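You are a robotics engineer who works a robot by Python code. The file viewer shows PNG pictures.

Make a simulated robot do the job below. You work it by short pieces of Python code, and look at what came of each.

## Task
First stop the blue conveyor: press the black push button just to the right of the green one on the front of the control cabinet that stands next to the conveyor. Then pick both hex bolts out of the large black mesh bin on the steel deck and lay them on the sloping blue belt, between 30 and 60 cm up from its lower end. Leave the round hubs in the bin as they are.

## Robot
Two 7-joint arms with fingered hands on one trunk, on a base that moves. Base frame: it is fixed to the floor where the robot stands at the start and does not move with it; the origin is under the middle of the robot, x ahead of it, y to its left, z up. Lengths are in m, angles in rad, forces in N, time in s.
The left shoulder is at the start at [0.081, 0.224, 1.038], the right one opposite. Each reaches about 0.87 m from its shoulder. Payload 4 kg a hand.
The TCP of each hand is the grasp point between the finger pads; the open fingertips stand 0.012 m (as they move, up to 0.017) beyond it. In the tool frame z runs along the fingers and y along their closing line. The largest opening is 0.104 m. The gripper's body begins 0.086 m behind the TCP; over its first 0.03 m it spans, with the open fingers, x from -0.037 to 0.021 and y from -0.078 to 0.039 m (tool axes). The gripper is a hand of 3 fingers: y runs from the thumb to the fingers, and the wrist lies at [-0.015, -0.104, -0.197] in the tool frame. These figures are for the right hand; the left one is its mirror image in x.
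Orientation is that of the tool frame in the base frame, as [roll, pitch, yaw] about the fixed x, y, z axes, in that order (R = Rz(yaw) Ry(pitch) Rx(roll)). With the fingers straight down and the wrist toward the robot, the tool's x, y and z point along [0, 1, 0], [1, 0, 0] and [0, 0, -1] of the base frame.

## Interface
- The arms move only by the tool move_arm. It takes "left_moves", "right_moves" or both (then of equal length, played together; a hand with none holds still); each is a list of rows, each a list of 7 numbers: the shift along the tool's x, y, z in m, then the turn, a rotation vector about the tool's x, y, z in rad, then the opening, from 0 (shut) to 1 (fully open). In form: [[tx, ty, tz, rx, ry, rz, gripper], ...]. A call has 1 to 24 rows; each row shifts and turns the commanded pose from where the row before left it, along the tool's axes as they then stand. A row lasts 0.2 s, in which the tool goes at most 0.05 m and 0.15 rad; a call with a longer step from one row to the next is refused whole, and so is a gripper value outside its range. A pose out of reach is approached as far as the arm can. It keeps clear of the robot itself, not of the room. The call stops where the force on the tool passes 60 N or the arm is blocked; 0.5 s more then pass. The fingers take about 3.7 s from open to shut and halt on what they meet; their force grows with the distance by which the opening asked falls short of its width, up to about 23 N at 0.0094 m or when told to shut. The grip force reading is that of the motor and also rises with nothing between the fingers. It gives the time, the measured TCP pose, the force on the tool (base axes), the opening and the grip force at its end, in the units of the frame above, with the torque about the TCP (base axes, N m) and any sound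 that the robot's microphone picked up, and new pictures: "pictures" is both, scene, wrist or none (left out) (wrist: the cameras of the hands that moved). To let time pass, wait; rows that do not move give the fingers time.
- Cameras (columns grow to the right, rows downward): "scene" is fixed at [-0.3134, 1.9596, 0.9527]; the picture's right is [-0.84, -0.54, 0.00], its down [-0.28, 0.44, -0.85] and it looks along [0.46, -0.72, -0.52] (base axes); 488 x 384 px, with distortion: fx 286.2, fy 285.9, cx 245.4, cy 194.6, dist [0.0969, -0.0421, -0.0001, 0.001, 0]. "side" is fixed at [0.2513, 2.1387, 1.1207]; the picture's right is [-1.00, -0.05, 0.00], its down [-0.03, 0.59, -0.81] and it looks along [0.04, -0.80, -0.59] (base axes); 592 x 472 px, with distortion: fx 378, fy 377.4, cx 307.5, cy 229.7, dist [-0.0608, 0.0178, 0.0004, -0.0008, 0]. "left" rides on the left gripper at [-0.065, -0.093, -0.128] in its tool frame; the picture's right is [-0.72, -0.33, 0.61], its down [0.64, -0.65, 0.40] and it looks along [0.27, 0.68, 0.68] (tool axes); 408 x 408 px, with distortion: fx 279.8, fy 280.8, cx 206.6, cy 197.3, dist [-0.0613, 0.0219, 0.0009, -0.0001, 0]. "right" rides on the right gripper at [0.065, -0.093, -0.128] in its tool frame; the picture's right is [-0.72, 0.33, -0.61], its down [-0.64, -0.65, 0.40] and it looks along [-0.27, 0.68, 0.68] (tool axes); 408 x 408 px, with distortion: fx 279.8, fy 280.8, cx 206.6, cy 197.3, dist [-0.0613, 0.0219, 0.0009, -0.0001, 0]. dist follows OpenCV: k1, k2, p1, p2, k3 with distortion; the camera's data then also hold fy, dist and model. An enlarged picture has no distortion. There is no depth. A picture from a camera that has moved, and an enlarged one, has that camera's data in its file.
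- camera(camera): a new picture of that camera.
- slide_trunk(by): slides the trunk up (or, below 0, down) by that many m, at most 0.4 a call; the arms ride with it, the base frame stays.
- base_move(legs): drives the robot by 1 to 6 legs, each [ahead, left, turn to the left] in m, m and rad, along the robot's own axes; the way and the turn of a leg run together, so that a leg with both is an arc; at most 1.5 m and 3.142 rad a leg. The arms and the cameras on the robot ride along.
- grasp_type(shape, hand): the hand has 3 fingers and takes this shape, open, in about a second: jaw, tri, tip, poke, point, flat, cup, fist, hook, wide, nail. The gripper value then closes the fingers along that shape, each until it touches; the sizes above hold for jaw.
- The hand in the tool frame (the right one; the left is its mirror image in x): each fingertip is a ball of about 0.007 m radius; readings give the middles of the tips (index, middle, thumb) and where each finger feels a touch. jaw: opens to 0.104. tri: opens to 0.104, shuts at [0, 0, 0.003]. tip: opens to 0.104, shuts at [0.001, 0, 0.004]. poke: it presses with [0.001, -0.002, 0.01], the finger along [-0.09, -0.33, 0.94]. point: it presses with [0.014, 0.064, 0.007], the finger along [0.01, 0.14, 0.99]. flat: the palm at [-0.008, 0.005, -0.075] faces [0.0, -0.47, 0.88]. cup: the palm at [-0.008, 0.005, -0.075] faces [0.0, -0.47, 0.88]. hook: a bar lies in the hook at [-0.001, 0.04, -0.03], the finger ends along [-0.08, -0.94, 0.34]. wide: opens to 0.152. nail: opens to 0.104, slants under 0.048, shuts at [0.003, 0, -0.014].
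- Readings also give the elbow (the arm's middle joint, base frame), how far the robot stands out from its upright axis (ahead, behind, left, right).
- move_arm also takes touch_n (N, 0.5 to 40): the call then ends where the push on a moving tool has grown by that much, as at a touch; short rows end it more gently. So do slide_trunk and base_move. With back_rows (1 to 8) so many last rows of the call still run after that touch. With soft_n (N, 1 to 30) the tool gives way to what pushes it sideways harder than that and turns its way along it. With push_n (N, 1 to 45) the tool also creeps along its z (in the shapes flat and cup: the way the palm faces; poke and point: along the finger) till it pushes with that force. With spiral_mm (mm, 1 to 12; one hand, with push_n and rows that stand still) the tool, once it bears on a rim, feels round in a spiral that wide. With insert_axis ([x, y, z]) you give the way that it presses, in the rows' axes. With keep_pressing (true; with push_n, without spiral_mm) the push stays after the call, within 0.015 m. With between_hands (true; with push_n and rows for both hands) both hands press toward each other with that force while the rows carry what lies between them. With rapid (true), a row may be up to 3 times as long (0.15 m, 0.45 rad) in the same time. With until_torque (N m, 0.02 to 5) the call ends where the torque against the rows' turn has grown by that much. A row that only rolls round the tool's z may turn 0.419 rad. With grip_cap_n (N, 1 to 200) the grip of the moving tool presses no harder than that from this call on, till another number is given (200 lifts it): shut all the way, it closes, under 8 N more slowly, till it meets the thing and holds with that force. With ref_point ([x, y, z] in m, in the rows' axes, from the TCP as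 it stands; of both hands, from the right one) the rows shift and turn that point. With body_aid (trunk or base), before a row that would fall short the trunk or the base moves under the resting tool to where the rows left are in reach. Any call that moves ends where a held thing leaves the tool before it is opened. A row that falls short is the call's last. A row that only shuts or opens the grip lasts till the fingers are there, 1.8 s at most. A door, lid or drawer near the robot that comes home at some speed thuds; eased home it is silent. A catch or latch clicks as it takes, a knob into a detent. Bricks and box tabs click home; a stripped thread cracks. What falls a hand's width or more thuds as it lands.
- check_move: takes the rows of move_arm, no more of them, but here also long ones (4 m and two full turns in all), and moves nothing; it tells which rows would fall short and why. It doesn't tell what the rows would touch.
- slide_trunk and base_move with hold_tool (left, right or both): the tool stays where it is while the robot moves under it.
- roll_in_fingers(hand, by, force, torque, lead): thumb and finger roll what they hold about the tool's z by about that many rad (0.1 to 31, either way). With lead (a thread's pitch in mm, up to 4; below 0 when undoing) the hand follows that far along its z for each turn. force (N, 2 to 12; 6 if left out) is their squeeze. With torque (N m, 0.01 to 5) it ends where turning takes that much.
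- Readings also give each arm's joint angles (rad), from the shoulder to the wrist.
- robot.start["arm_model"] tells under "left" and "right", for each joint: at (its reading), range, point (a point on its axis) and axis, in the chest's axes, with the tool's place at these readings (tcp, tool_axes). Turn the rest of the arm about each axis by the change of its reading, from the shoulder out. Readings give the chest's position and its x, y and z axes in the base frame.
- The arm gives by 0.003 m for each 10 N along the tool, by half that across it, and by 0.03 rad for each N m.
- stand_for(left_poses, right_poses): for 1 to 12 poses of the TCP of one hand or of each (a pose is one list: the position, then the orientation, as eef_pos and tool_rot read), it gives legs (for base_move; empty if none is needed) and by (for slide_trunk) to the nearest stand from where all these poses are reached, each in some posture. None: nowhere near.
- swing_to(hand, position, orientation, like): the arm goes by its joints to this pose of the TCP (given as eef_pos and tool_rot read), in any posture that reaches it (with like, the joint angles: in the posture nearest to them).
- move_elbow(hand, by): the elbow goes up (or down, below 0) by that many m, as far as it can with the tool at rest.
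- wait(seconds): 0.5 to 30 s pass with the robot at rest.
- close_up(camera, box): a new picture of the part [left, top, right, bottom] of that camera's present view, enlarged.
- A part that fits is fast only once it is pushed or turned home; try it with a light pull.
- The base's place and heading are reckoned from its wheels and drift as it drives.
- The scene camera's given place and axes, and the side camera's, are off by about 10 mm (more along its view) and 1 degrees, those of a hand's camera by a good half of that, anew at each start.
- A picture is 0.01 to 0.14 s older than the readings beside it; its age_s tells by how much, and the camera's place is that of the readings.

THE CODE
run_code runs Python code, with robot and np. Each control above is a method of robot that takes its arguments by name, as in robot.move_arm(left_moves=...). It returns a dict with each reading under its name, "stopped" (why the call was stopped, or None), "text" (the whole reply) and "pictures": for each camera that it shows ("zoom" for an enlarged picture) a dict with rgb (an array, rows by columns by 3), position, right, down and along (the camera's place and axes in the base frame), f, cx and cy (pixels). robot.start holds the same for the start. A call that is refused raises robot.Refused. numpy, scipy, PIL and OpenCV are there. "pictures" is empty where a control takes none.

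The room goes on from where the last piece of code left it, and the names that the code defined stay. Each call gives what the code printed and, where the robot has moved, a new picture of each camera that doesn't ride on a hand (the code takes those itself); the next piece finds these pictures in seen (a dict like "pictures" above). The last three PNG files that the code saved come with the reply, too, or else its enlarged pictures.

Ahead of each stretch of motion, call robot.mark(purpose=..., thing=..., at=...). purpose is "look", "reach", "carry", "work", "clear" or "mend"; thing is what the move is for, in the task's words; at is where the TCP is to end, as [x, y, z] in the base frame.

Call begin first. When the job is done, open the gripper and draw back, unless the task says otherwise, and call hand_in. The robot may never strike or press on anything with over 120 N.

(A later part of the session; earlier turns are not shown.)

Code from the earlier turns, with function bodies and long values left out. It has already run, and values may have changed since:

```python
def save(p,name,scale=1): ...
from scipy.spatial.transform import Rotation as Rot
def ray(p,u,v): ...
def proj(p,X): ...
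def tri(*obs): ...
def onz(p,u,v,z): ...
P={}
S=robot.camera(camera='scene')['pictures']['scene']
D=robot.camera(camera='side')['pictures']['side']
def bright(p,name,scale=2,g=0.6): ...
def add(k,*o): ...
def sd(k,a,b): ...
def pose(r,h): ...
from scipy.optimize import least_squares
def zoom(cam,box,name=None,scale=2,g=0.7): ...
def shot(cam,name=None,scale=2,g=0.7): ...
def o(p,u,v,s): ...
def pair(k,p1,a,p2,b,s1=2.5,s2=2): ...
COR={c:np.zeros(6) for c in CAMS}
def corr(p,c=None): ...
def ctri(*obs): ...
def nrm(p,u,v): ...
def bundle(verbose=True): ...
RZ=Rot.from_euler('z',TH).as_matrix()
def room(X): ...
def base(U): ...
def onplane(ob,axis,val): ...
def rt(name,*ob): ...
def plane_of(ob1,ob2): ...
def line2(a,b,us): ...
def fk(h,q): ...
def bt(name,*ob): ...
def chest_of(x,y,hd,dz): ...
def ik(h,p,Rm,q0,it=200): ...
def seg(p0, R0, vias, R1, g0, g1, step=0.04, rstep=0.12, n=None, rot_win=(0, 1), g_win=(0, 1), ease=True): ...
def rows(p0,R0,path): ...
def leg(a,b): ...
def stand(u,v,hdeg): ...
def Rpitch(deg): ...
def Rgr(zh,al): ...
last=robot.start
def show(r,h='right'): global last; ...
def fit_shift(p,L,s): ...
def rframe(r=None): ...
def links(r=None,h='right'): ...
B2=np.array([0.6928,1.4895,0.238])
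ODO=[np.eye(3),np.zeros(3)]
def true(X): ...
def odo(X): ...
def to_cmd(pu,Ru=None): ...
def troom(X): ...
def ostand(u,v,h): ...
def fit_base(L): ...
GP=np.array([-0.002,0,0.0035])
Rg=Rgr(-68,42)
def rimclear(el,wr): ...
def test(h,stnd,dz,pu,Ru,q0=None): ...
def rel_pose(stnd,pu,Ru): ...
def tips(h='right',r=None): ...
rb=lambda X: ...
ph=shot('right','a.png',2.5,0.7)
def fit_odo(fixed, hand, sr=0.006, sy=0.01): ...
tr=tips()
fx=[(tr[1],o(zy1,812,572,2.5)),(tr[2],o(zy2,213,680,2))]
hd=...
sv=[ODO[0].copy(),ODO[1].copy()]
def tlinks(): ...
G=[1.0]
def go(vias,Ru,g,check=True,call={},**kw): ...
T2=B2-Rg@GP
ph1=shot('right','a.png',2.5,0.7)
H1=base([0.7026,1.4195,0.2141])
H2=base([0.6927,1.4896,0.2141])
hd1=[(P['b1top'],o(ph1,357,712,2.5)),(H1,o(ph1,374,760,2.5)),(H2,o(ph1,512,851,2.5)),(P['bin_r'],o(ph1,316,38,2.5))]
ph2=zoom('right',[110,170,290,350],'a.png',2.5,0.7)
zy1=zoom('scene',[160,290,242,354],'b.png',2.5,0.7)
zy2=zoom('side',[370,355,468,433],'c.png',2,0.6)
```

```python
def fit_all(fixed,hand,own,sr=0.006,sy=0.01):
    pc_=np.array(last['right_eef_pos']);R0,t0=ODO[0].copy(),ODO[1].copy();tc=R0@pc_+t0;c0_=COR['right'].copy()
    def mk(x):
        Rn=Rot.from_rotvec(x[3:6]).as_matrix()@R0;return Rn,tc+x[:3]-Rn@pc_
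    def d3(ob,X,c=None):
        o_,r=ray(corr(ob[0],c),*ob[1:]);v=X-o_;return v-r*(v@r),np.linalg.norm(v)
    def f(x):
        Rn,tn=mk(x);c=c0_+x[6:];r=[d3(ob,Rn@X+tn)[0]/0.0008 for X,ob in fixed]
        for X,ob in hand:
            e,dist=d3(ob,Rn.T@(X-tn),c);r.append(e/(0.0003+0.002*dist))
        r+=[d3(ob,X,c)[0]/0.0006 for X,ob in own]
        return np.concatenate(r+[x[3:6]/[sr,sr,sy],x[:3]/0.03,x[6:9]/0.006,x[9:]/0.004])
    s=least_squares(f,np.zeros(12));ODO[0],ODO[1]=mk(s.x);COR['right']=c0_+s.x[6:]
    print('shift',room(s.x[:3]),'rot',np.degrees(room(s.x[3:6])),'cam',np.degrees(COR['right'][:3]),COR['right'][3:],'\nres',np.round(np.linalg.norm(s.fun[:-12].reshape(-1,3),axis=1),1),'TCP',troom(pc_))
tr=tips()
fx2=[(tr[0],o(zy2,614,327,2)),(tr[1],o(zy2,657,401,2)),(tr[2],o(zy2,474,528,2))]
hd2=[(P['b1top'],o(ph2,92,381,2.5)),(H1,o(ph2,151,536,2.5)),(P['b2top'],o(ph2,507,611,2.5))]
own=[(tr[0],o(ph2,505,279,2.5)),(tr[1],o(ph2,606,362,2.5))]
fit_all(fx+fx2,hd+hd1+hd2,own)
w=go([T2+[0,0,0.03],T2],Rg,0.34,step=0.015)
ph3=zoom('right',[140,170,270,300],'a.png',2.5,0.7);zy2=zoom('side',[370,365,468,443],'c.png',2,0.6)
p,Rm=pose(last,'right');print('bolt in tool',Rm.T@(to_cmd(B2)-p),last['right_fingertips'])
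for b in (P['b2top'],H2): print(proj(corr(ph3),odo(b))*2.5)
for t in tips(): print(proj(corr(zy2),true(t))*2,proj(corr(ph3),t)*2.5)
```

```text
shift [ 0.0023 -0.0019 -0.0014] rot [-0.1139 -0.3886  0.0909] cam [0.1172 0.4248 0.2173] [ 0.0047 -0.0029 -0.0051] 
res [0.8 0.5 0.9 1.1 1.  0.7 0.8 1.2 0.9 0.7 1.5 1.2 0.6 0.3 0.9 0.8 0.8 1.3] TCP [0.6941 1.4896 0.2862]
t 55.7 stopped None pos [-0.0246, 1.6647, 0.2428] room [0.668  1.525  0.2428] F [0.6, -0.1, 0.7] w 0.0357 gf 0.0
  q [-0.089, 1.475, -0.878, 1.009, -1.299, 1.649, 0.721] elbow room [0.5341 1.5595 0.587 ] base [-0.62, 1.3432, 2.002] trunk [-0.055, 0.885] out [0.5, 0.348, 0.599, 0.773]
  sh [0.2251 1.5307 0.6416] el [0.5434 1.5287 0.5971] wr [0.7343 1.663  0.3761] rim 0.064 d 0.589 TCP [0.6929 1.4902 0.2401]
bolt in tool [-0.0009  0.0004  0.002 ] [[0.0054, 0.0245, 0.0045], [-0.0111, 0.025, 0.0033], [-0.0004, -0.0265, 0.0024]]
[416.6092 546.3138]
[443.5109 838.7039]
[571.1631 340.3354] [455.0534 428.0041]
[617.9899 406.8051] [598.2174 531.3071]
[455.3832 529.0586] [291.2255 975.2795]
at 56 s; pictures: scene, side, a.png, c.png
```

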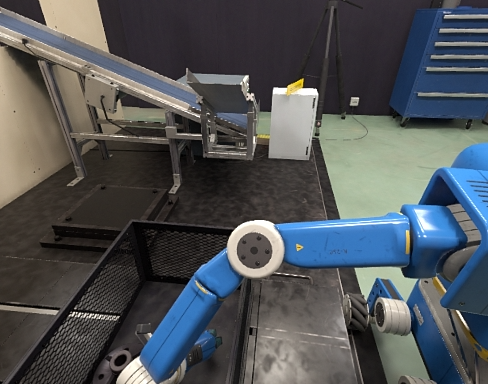

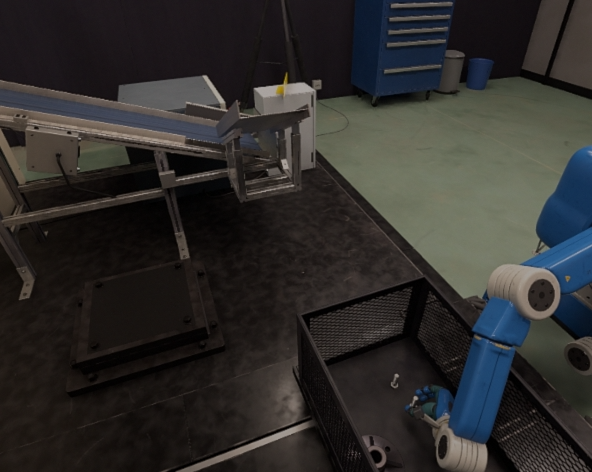

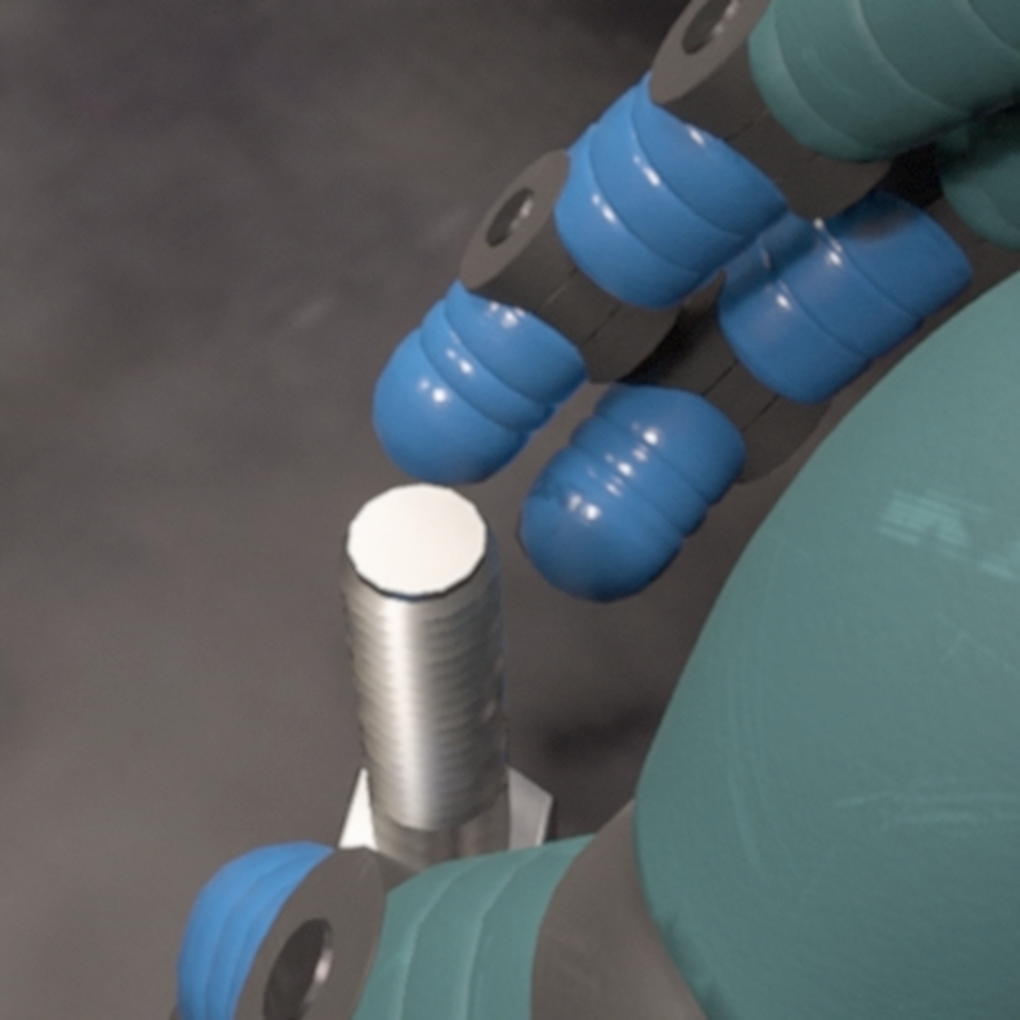

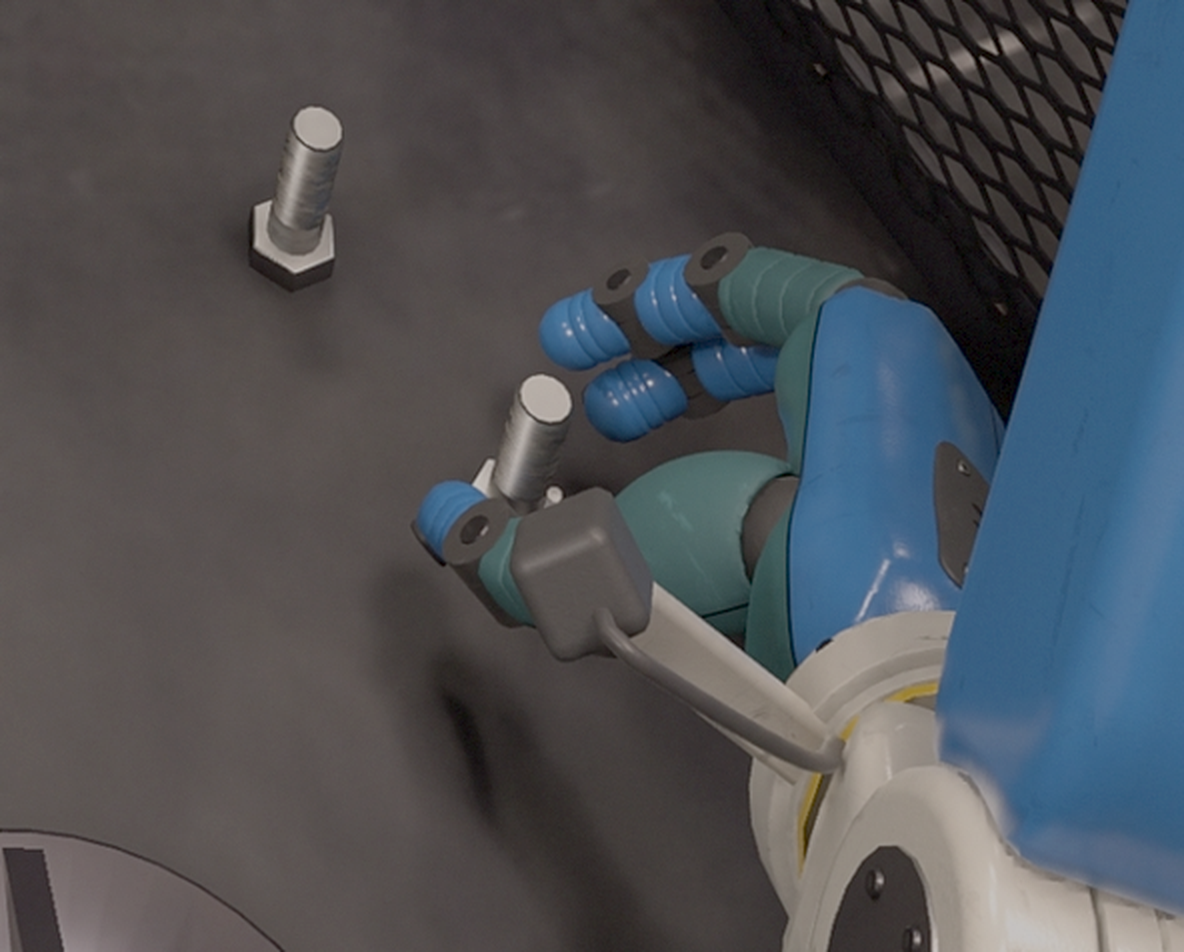

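```python
show(robot.move_arm(right_moves=[[0,0,0,0,0,0,0]]*2,grip_cap_n=10));G[0]=0
print('\n'.join(l for l in last['text'].split('\n') if not l.startswith('left')))
ph4=zoom('right',[140,190,270,320],'a.png',2.5,0.7);zy2=zoom('side',[370,365,468,443],'c.png',2,0.6)
for b in (P['b2top'],H2): print(proj(corr(ph4),odo(b))*2.5,proj(corr(zy2),b)*2)
```

```text
t 58.0 stopped None pos [-0.0247, 1.6643, 0.2432] room [0.6677 1.5247 0.2432] F [0.8, -1.3, 0.4] w 0.0033 gf 8.3
  q [-0.091, 1.477, -0.878, 1.014, -1.297, 1.648, 0.723] elbow room [0.5345 1.5574 0.5885] base [-0.62, 1.3432, 2.002] trunk [-0.055, 0.885] out [0.5, 0.348, 0.599, 0.773]
t: 58.0
right_eef_pos: [-0.0247, 1.6643, 0.2432]
right_tool_rot: [3.138, -0.734, -0.723]
right_force: [0.8, -1.3, 0.4]
right_mean force: [-0.09, -0.16, 0.4]
right_moment: [0.06, 0.02, 0.03]
right_grip_width: 0.0033
right_gripper_force: 8.3
right_shape: jaw
right_fingertips: [[0.0068, 0.0055, 0.0033], [-0.0107, 0.0082, 0.0023], [-0.0005, -0.0136, 0.0026]]
right_touch: [[0.0035, 0.0031, 0.0001], [-0.0088, 0.0027, 0.006], [-0.0016, -0.0079, 0.0033]]
right_joint angles: [-0.091, 1.477, -0.878, 1.014, -1.297, 1.648, 0.723]
right_elbow: [-0.1595, 1.6388, 0.5885]
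right joints allow a turn about the tool's z of: [4.887, -3.491]
trunk travel left (down, up): [-0.055, 0.885]
robot x, y, heading: [-0.62, 1.3432, 2.002]
stands out: [0.5, 0.348, 0.599, 0.773]
chest position: [-0.6336, 1.3393, 0.6445]
chest axes: [[-0.4184, 0.9083, -0.0007], [-0.908, -0.4183, -0.0226], [-0.0208, -0.0088, 0.9997]]
stops so far: 1
[417.7944 397.5084] [544.8633 398.6181]
[444.4807 687.7539] [513.377 503.591]
at 58 s; pictures: scene, side, a.png, c.png
```

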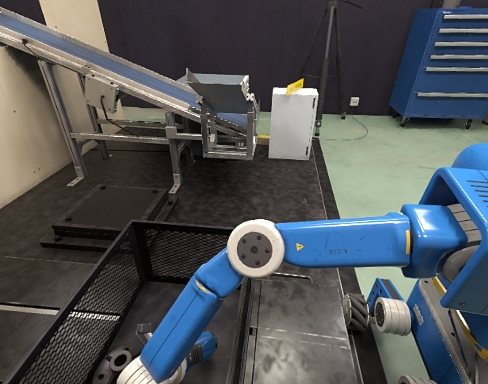

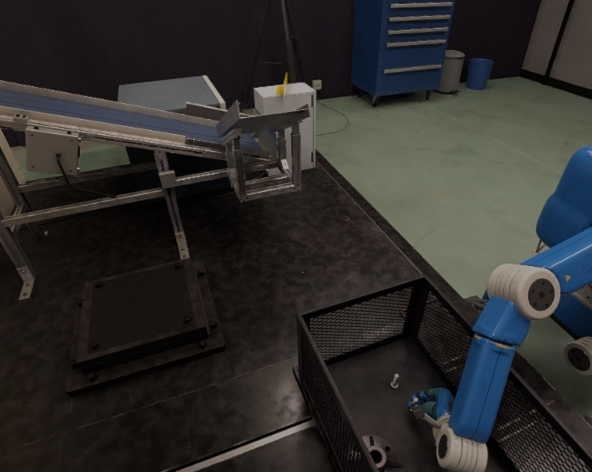

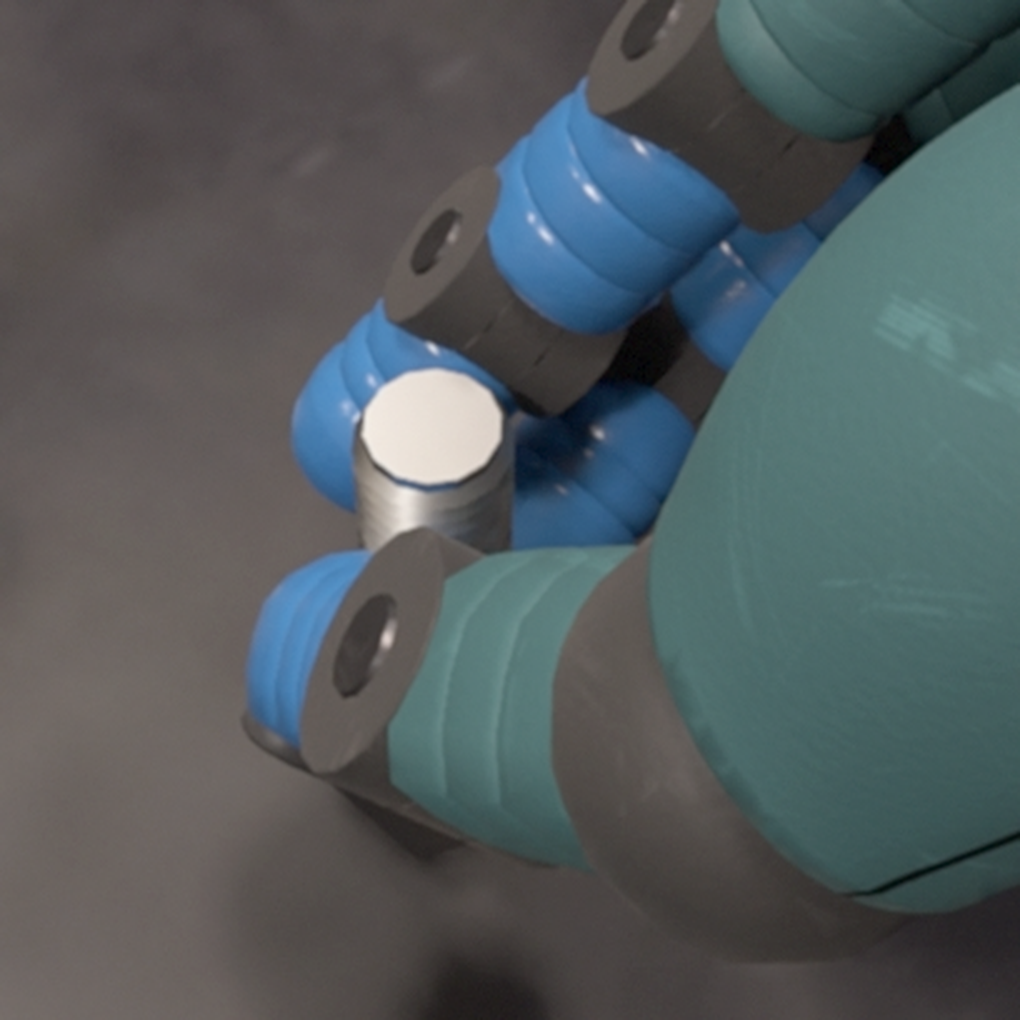

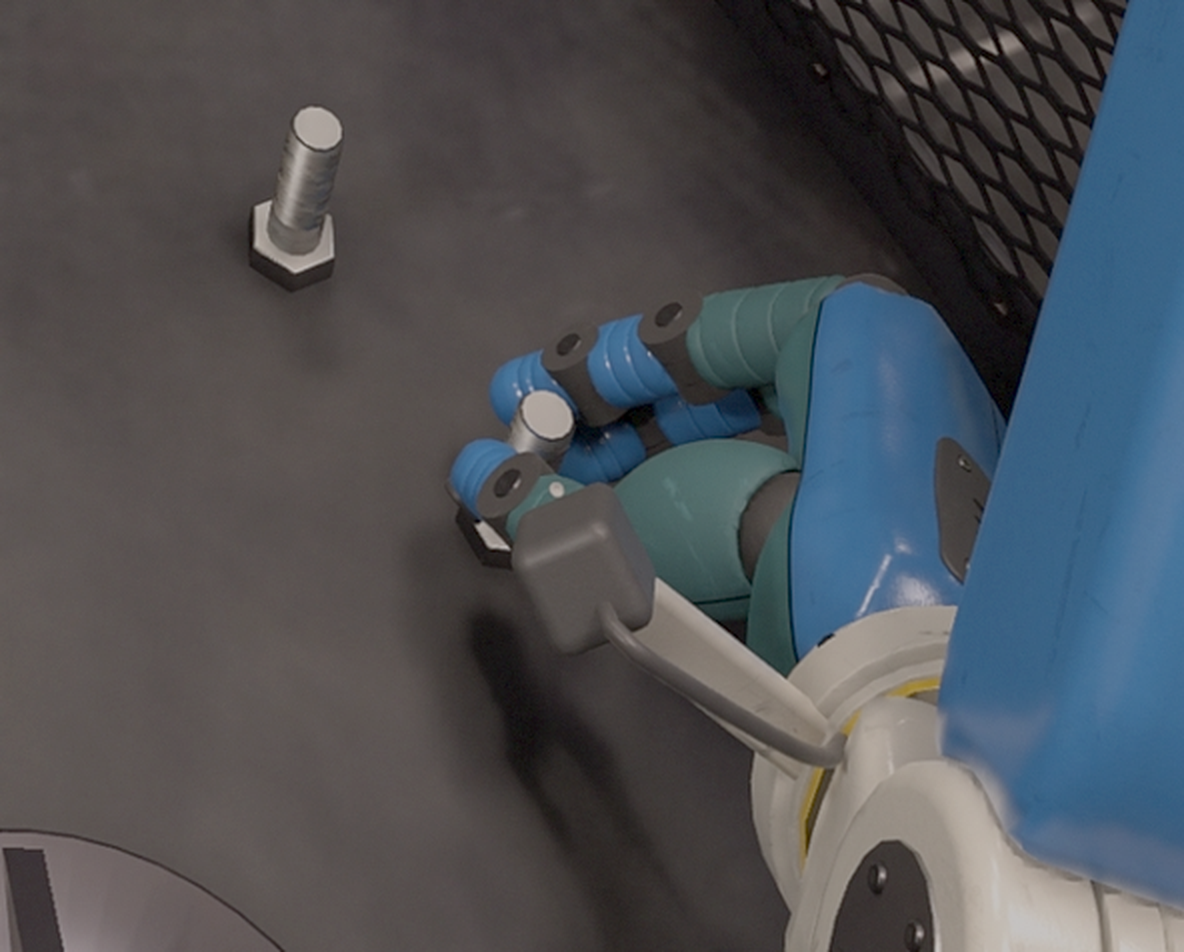

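```python
SL=np.arctan(0.353)
def beltz(u): return 0.469+0.353*(u-0.988)
PL1=np.array([1.11,0.105,beltz(1.11)+0.016])
robot.mark(purpose='carry',thing='first hex bolt',at=[float(a) for a in to_cmd(PL1)])
show(robot.slide_trunk(by=0.275));tlinks()
def grip(): print(last['right_fingertips'],last.get('right_touch'),last.get('heard'))
grip()
ph5=zoom('right',[140,190,270,320],'a.png',2.5,0.7)
def around(cam,X,name,w=None,g=0.7):
    p={'scene':S,'side':D}[cam];u,v=proj(corr(p),X);H,W=p['rgb'].shape[:2];w=W/6 if w is None else w;h=w*H/W
    l=np.clip(u-w/2,0,W-w);t=np.clip(v-h/2,0,H-h);return zoom(cam,[l,t,l+w,t+h],name,2.5 if cam=='scene' else 2,g)
X=true(last['right_eef_pos'])
zy1=around('scene',X,'b.png');zy2=around('side',X,'c.png')
```

```text
t 61.9 stopped None pos [-0.0252, 1.665, 0.5165] room [0.6675 1.5255 0.5165] F [-0.1, -0.5, -1.4] w 0.0021 gf 10.1
  q [-0.075, 1.461, -0.881, 0.97, -1.309, 1.662, 0.698] elbow room [0.5339 1.5591 0.8547] base [-0.62, 1.3432, 2.002] trunk [-0.33, 0.61] out [0.5, 0.348, 0.602, 0.773]
  sh [0.2199 1.5296 0.9152] el [0.5375 1.5294 0.8663] wr [0.7348 1.6616 0.6497] rim 0.248 d 0.594 TCP [0.6931 1.4889 0.5138]
[[0.0055, 0.002, 0.0034], [-0.0103, 0.0081, 0.0036], [0.0014, -0.0105, 0.0027]] [[0.0022, 0.0002, 0.0003], [-0.0087, 0.0045, 0.0055], [0.0001, -0.0053, 0.0023]] None
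at 62 s; pictures: scene, side, a.png, b.png, c.png
```

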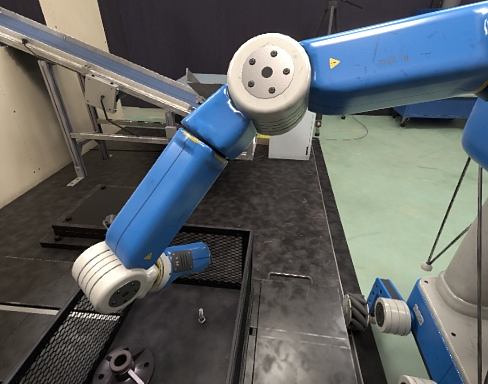

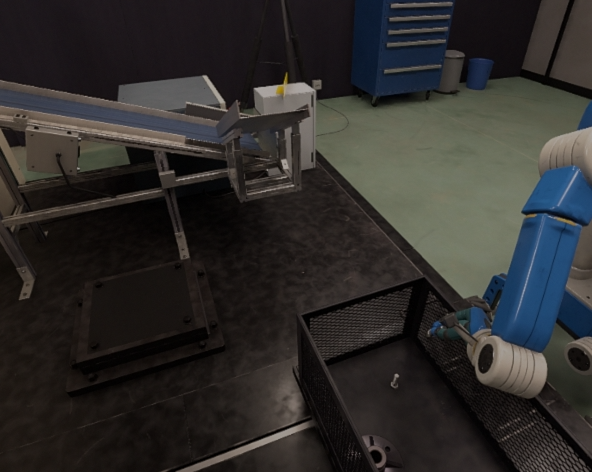

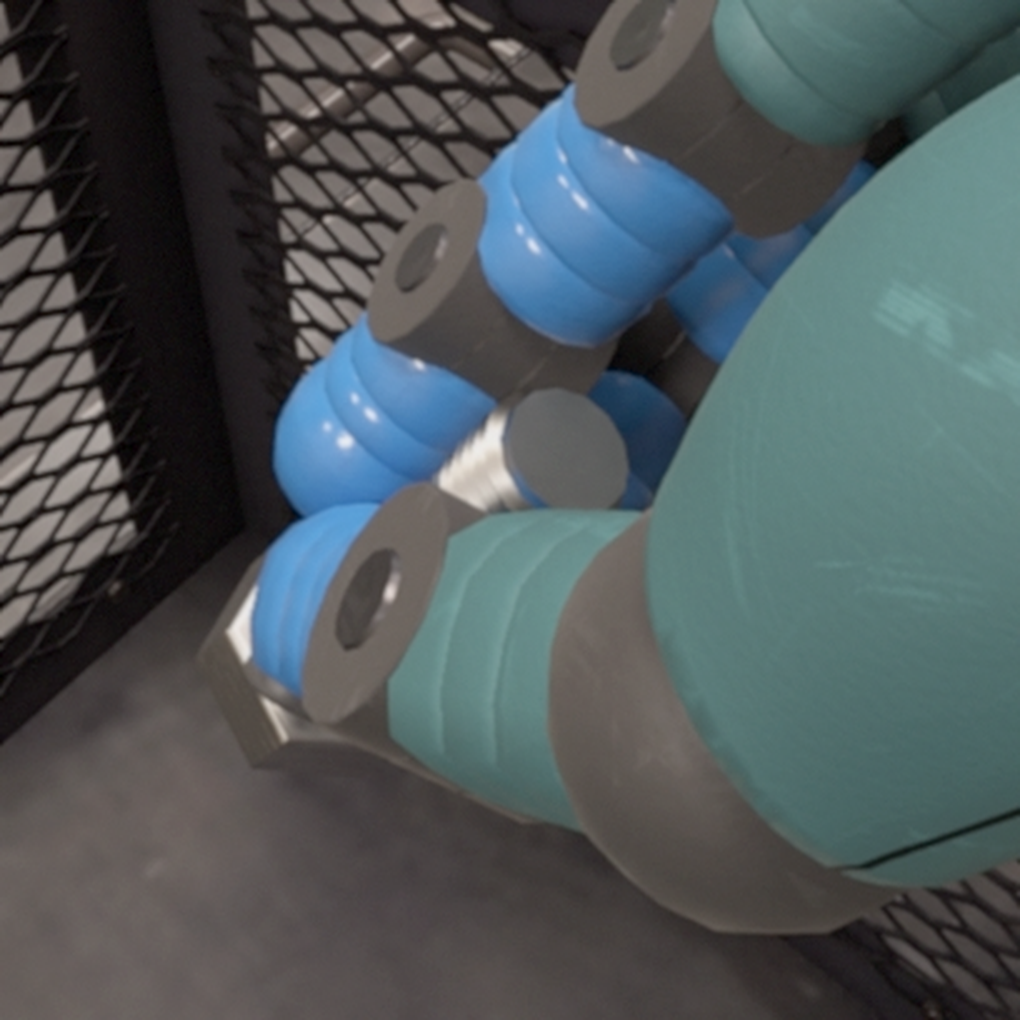

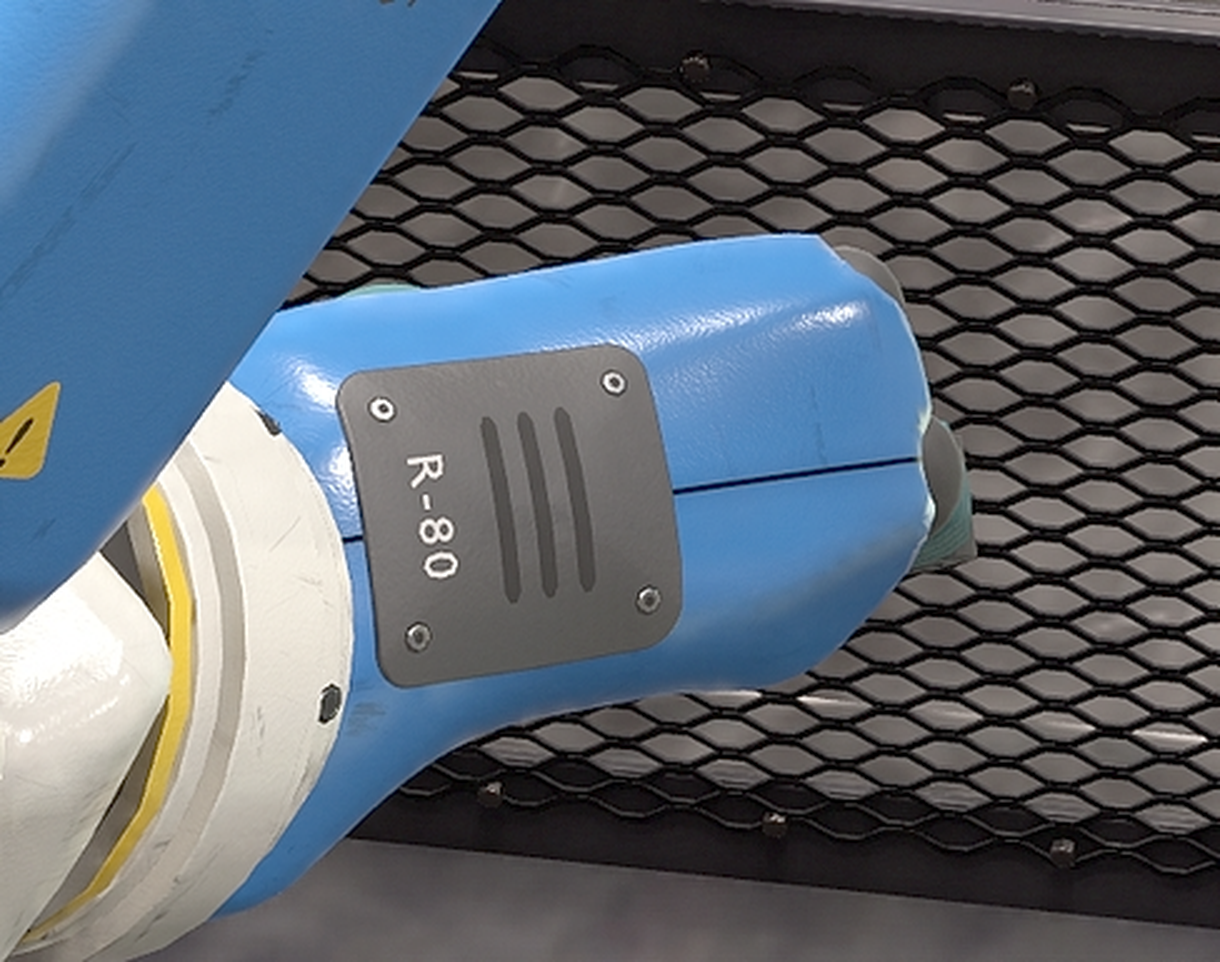

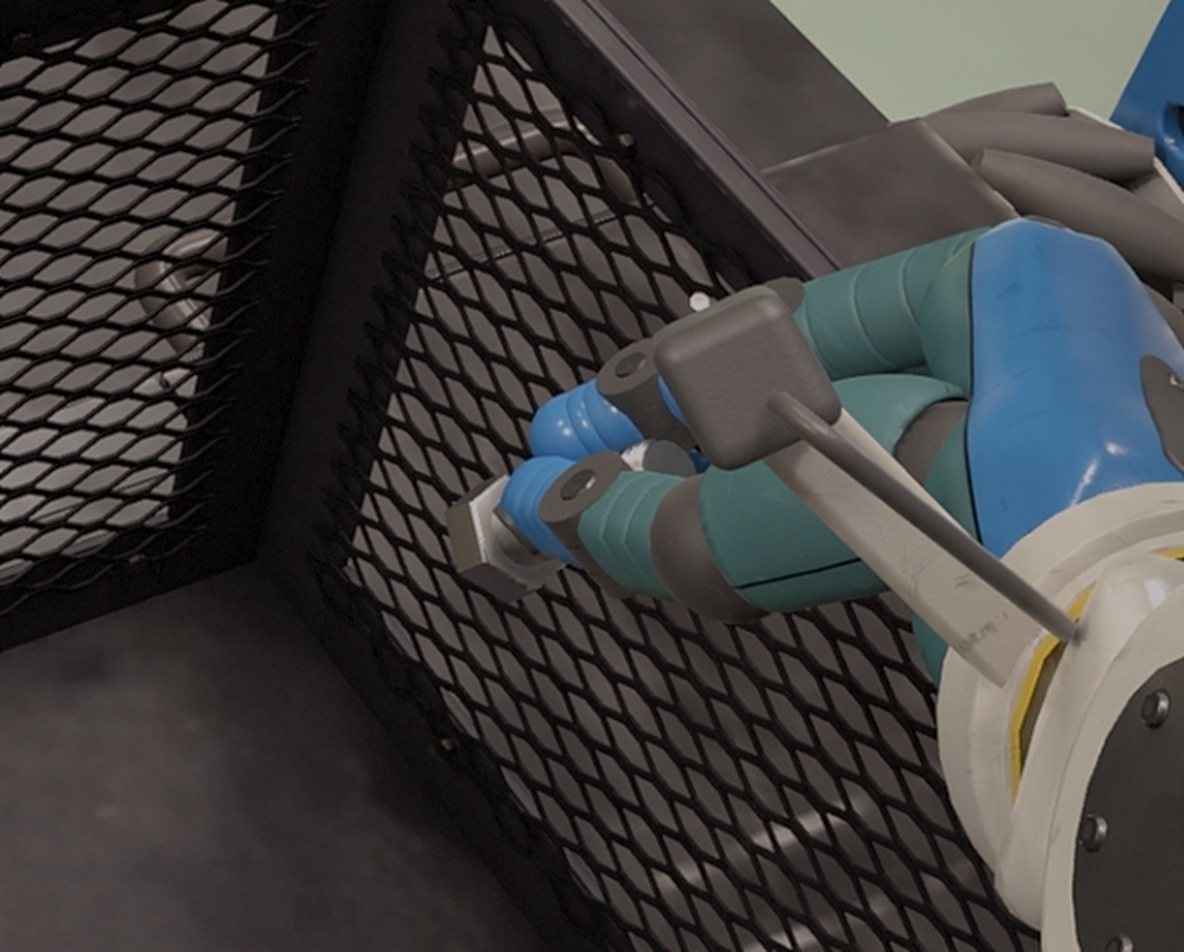

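```python
ph6=zoom('right',[140,190,270,320],'a.png',2.5,0.7)
def bolt_pts(x):
    Rb_=Rot.from_rotvec(x[3:6]).as_matrix();d={'tip':x[:3],'hc':x[:3]+Rb_@[0,0,0.0405],'he':x[:3]+Rb_@[0,0,0.047]}
    for i in range(6):
        a=np.radians(60*i);d['t%d'%i]=x[:3]+Rb_@[0.0098*np.cos(a),0.0098*np.sin(a),0.0405];d['b%d'%i]=x[:3]+Rb_@[0.0098*np.cos(a),0.0098*np.sin(a),0.047]
    return d,Rb_
def fit_bolt(L,r=None,thru=None):
    p,Rm=pose(last if r is None else r,'right');rays=[]
    for k,ob in L:
        o_,d_=ray(corr(ob[0]),*ob[1:])
        if ob[0]['cam']!='right': o_=odo(o_);d_=ODO[0].T@d_
        rays.append((k,Rm.T@(o_-p),Rm.T@d_,0.0004 if ob[0]['cam']=='right' else 0.001))
    def f(x):
        d,Rb_=bolt_pts(x);rr=[np.cross(d[k]-o_,d_)/s for k,o_,d_,s in rays]
        if thru is not None: rr.append(np.cross(np.array(thru)-x[:3],Rb_[:,2])/0.001)
        return np.concatenate(rr)
    best=min((least_squares(f,np.r_[0.003,0,-0.012,0,-0.3,a]) for a in np.arange(-3,3.2,1.0)),key=lambda s:s.cost)
    d,Rb_=bolt_pts(best.x);print('cost',best.cost,'tip',d['tip'],'head end',d['he'],'axis',Rb_[:,2],'corner dir',Rb_[:,0]);return best.x
for sgn in (1,-1):
    k1='%d'%(sgn%6);k2='%d'%((2*sgn)%6)
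    xb=fit_bolt([('tip',o(ph5,566,452,2.5)),('t0',o(ph5,226,632,2.5)),('t'+k1,o(ph5,287,741,2.5)),('b0',o(ph5,198,658,2.5)),('b'+k1,o(ph5,254,767,2.5)),('tip',o(zy2,665,468,2)),('t0',o(zy2,470,503,2)),('t'+k1,o(zy2,485,560,2)),('t'+k2,o(zy2,535,587,2))],thru=[-0.004,-0.001,0.003])
```

```text
cost 64.05210372536655 tip [-0.0027  0.005  -0.0133] head end [-0.0017 -0.0134  0.0299] axis [ 0.0217 -0.393   0.9193] corner dir [0.0799 0.9172 0.3902]
cost 3.3341090917345326 tip [ 0.0005  0.0002 -0.0187] head end [-0.0084 -0.0011  0.0274] axis [-0.1884 -0.0271  0.9817] corner dir [ 0.8834 -0.4415  0.1573]
at 62 s; pictures: a.png
```

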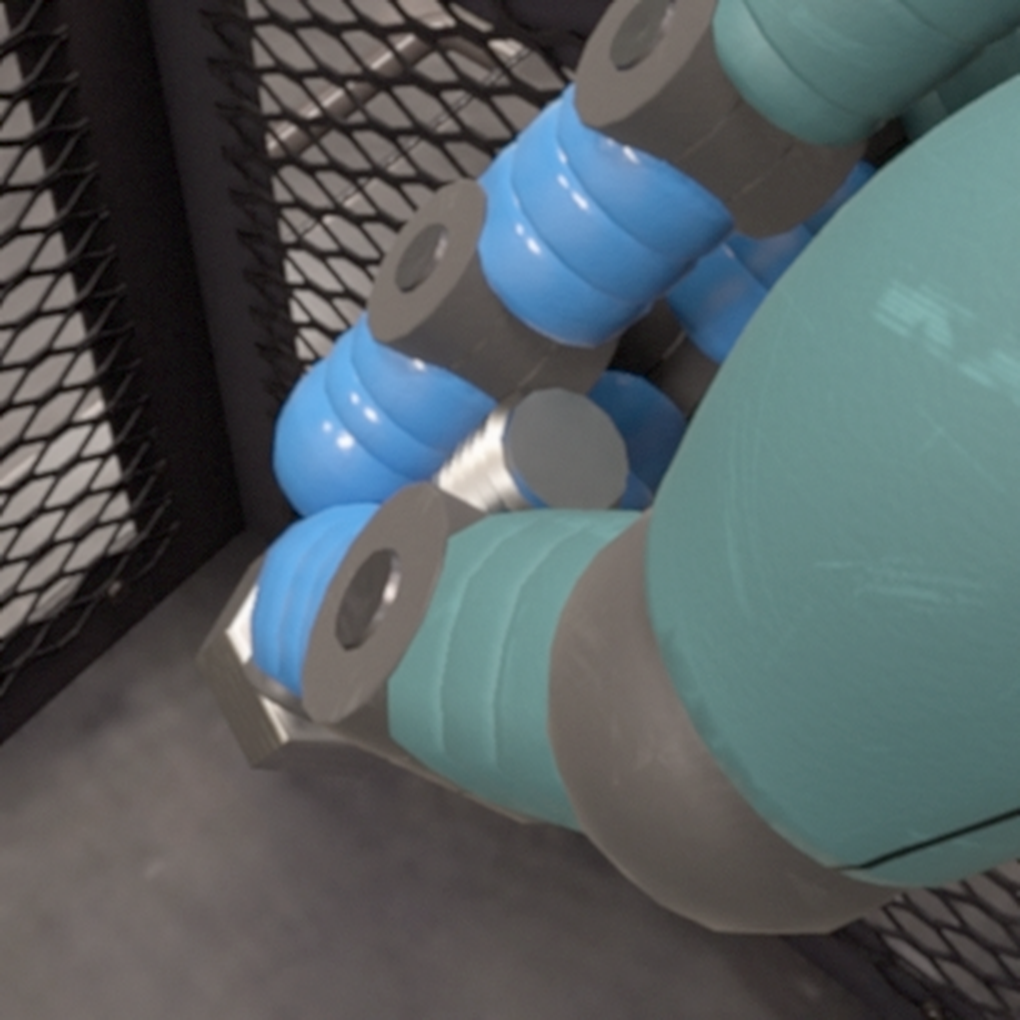

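```python
E1=np.array([np.cos(SL),0,np.sin(SL)]);NB=np.array([-np.sin(SL),0,np.cos(SL)]);E2=np.array([0,1.,0])
def Rplace(xb,phi,beta,psi):
    a=bolt_pts(xb)[1][:,2];x_=np.array([1.,0,0])-a*a[0];x_/=np.linalg.norm(x_);y_=np.cross(a,x_)
    phi,beta,psi=np.radians([phi,beta,psi]);dn=np.cos(phi)*x_+np.sin(phi)*y_
    hd_=-(np.cos(psi)*E1+np.sin(psi)*E2);A_=np.cos(beta)*hd_-np.sin(beta)*NB;Dn=-np.cos(beta)*NB-np.sin(beta)*hd_
    return np.stack([A_,Dn,np.cross(A_,Dn)],1)@np.stack([a,dn,np.cross(a,dn)],1).T
def hbelt(X): return (np.asarray(X)-[0.988,0,0.469])@NB
def place_tcp(xb,Rp,u,v):
    d=bolt_pts(xb)[0];X=np.array([u,v,beltz(u)]);low=min(hbelt(X+Rp@q_) for q_ in d.values());return X-NB*low
def clear_report(T,Rp):
    for k,q_,r_ in [('index',last['right_fingertips'][0],.007),('middle',last['right_fingertips'][1],.007),('thumb',last['right_fingertips'][2],.007),('thumb base',[0.003,-0.04,-0.075],.02),('camera',[0.072,-0.11,-0.145],.024),('wrist',[-0.015,-0.104,-0.197],.06)]:
        X=T+Rp@np.array(q_);print('  ',k,np.round(X,3),'clear %.4f'%(hbelt(X)-r_))
Rp=Rplace(xb,8,25,10);TP=place_tcp(xb,Rp,1.085,0.09);print(TP);clear_report(TP,Rp)
Cs=stand(0.355,0.29,90)
for dz in (-0.12,-0.2,-0.24): test('right',Cs,dz,TP,Rp,[-0.3,1.77,-1.3,1.1,-0.6,1.2,-1.2])
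here=troom(last['right_eef_pos'])
w=go([here+[0,-0.02,0.18],[0.69,1.33,0.845]],Rp,0,step=0.04,rstep=0.1)
grip()
ph6=zoom('right',[140,190,270,320],'a.png',2.5,0.7)
X=true(last['right_eef_pos'])
zy1=around('scene',X,'b.png');zy2=around('side',X,'c.png')
```

```text
[1.0793 0.09   0.5195]
   index [1.082 0.089 0.514] clear 0.0036
   middle [1.071 0.079 0.522] clear 0.0155
   thumb [1.076 0.1   0.517] clear 0.0087
   thumb base [1.112 0.14  0.58 ] clear 0.0433
   camera [1.186 0.233 0.599] clear 0.0328
   wrist [1.148 0.214 0.692] clear 0.0964
e 0.0001 [-0.43  1.46 -1.35  0.62 -0.68  1.18 -1.88] sh [0.579 0.351 0.918] el [0.891 0.291 0.869] wr [1.148 0.215 0.692] d 0.627 rim 0.516
e 0.0000 [-0.54  1.71 -1.38  0.89 -0.54  1.13 -1.94] sh [0.579 0.349 0.839] el [0.897 0.313 0.867] wr [1.148 0.215 0.692] d 0.603 rim 0.518
e 0.0000 [-0.58  1.81 -1.42  0.96 -0.46  1.12 -2.  ] sh [0.579 0.348 0.8  ] el [0.895 0.325 0.855] wr [1.148 0.215 0.692] d 0.595 rim 0.508
t 67.8 stopped None pos [0.0409, 1.5203, 0.8502] room [0.6677 1.3665 0.8502] F [-0.2, 0.5, 0.0] w 0.0021 gf 6.7
  q [-0.037, 2.367, -1.74, 1.295, -0.693, 1.37, -2.0] elbow room [0.4601 1.5547 1.1233] base [-0.62, 1.3432, 2.002] trunk [-0.33, 0.61] out [0.5, 0.348, 0.603, 0.795]
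  sh [0.224  1.5261 0.9148] el [0.4619 1.5198 1.1307] wr [0.7558 1.4542 1.0184] rim 0.590 d 0.547 TCP [0.6892 1.3276 0.8464]
[[0.0055, 0.002, 0.0034], [-0.0104, 0.0086, 0.004], [0.0006, -0.011, 0.0017]] [[0.0012, 0.0009, 0.0009], [-0.0086, 0.0053, 0.0049], [-0.0003, -0.0057, 0.0016]] None
at 68 s; pictures: scene, side, a.png, b.png, c.png
```

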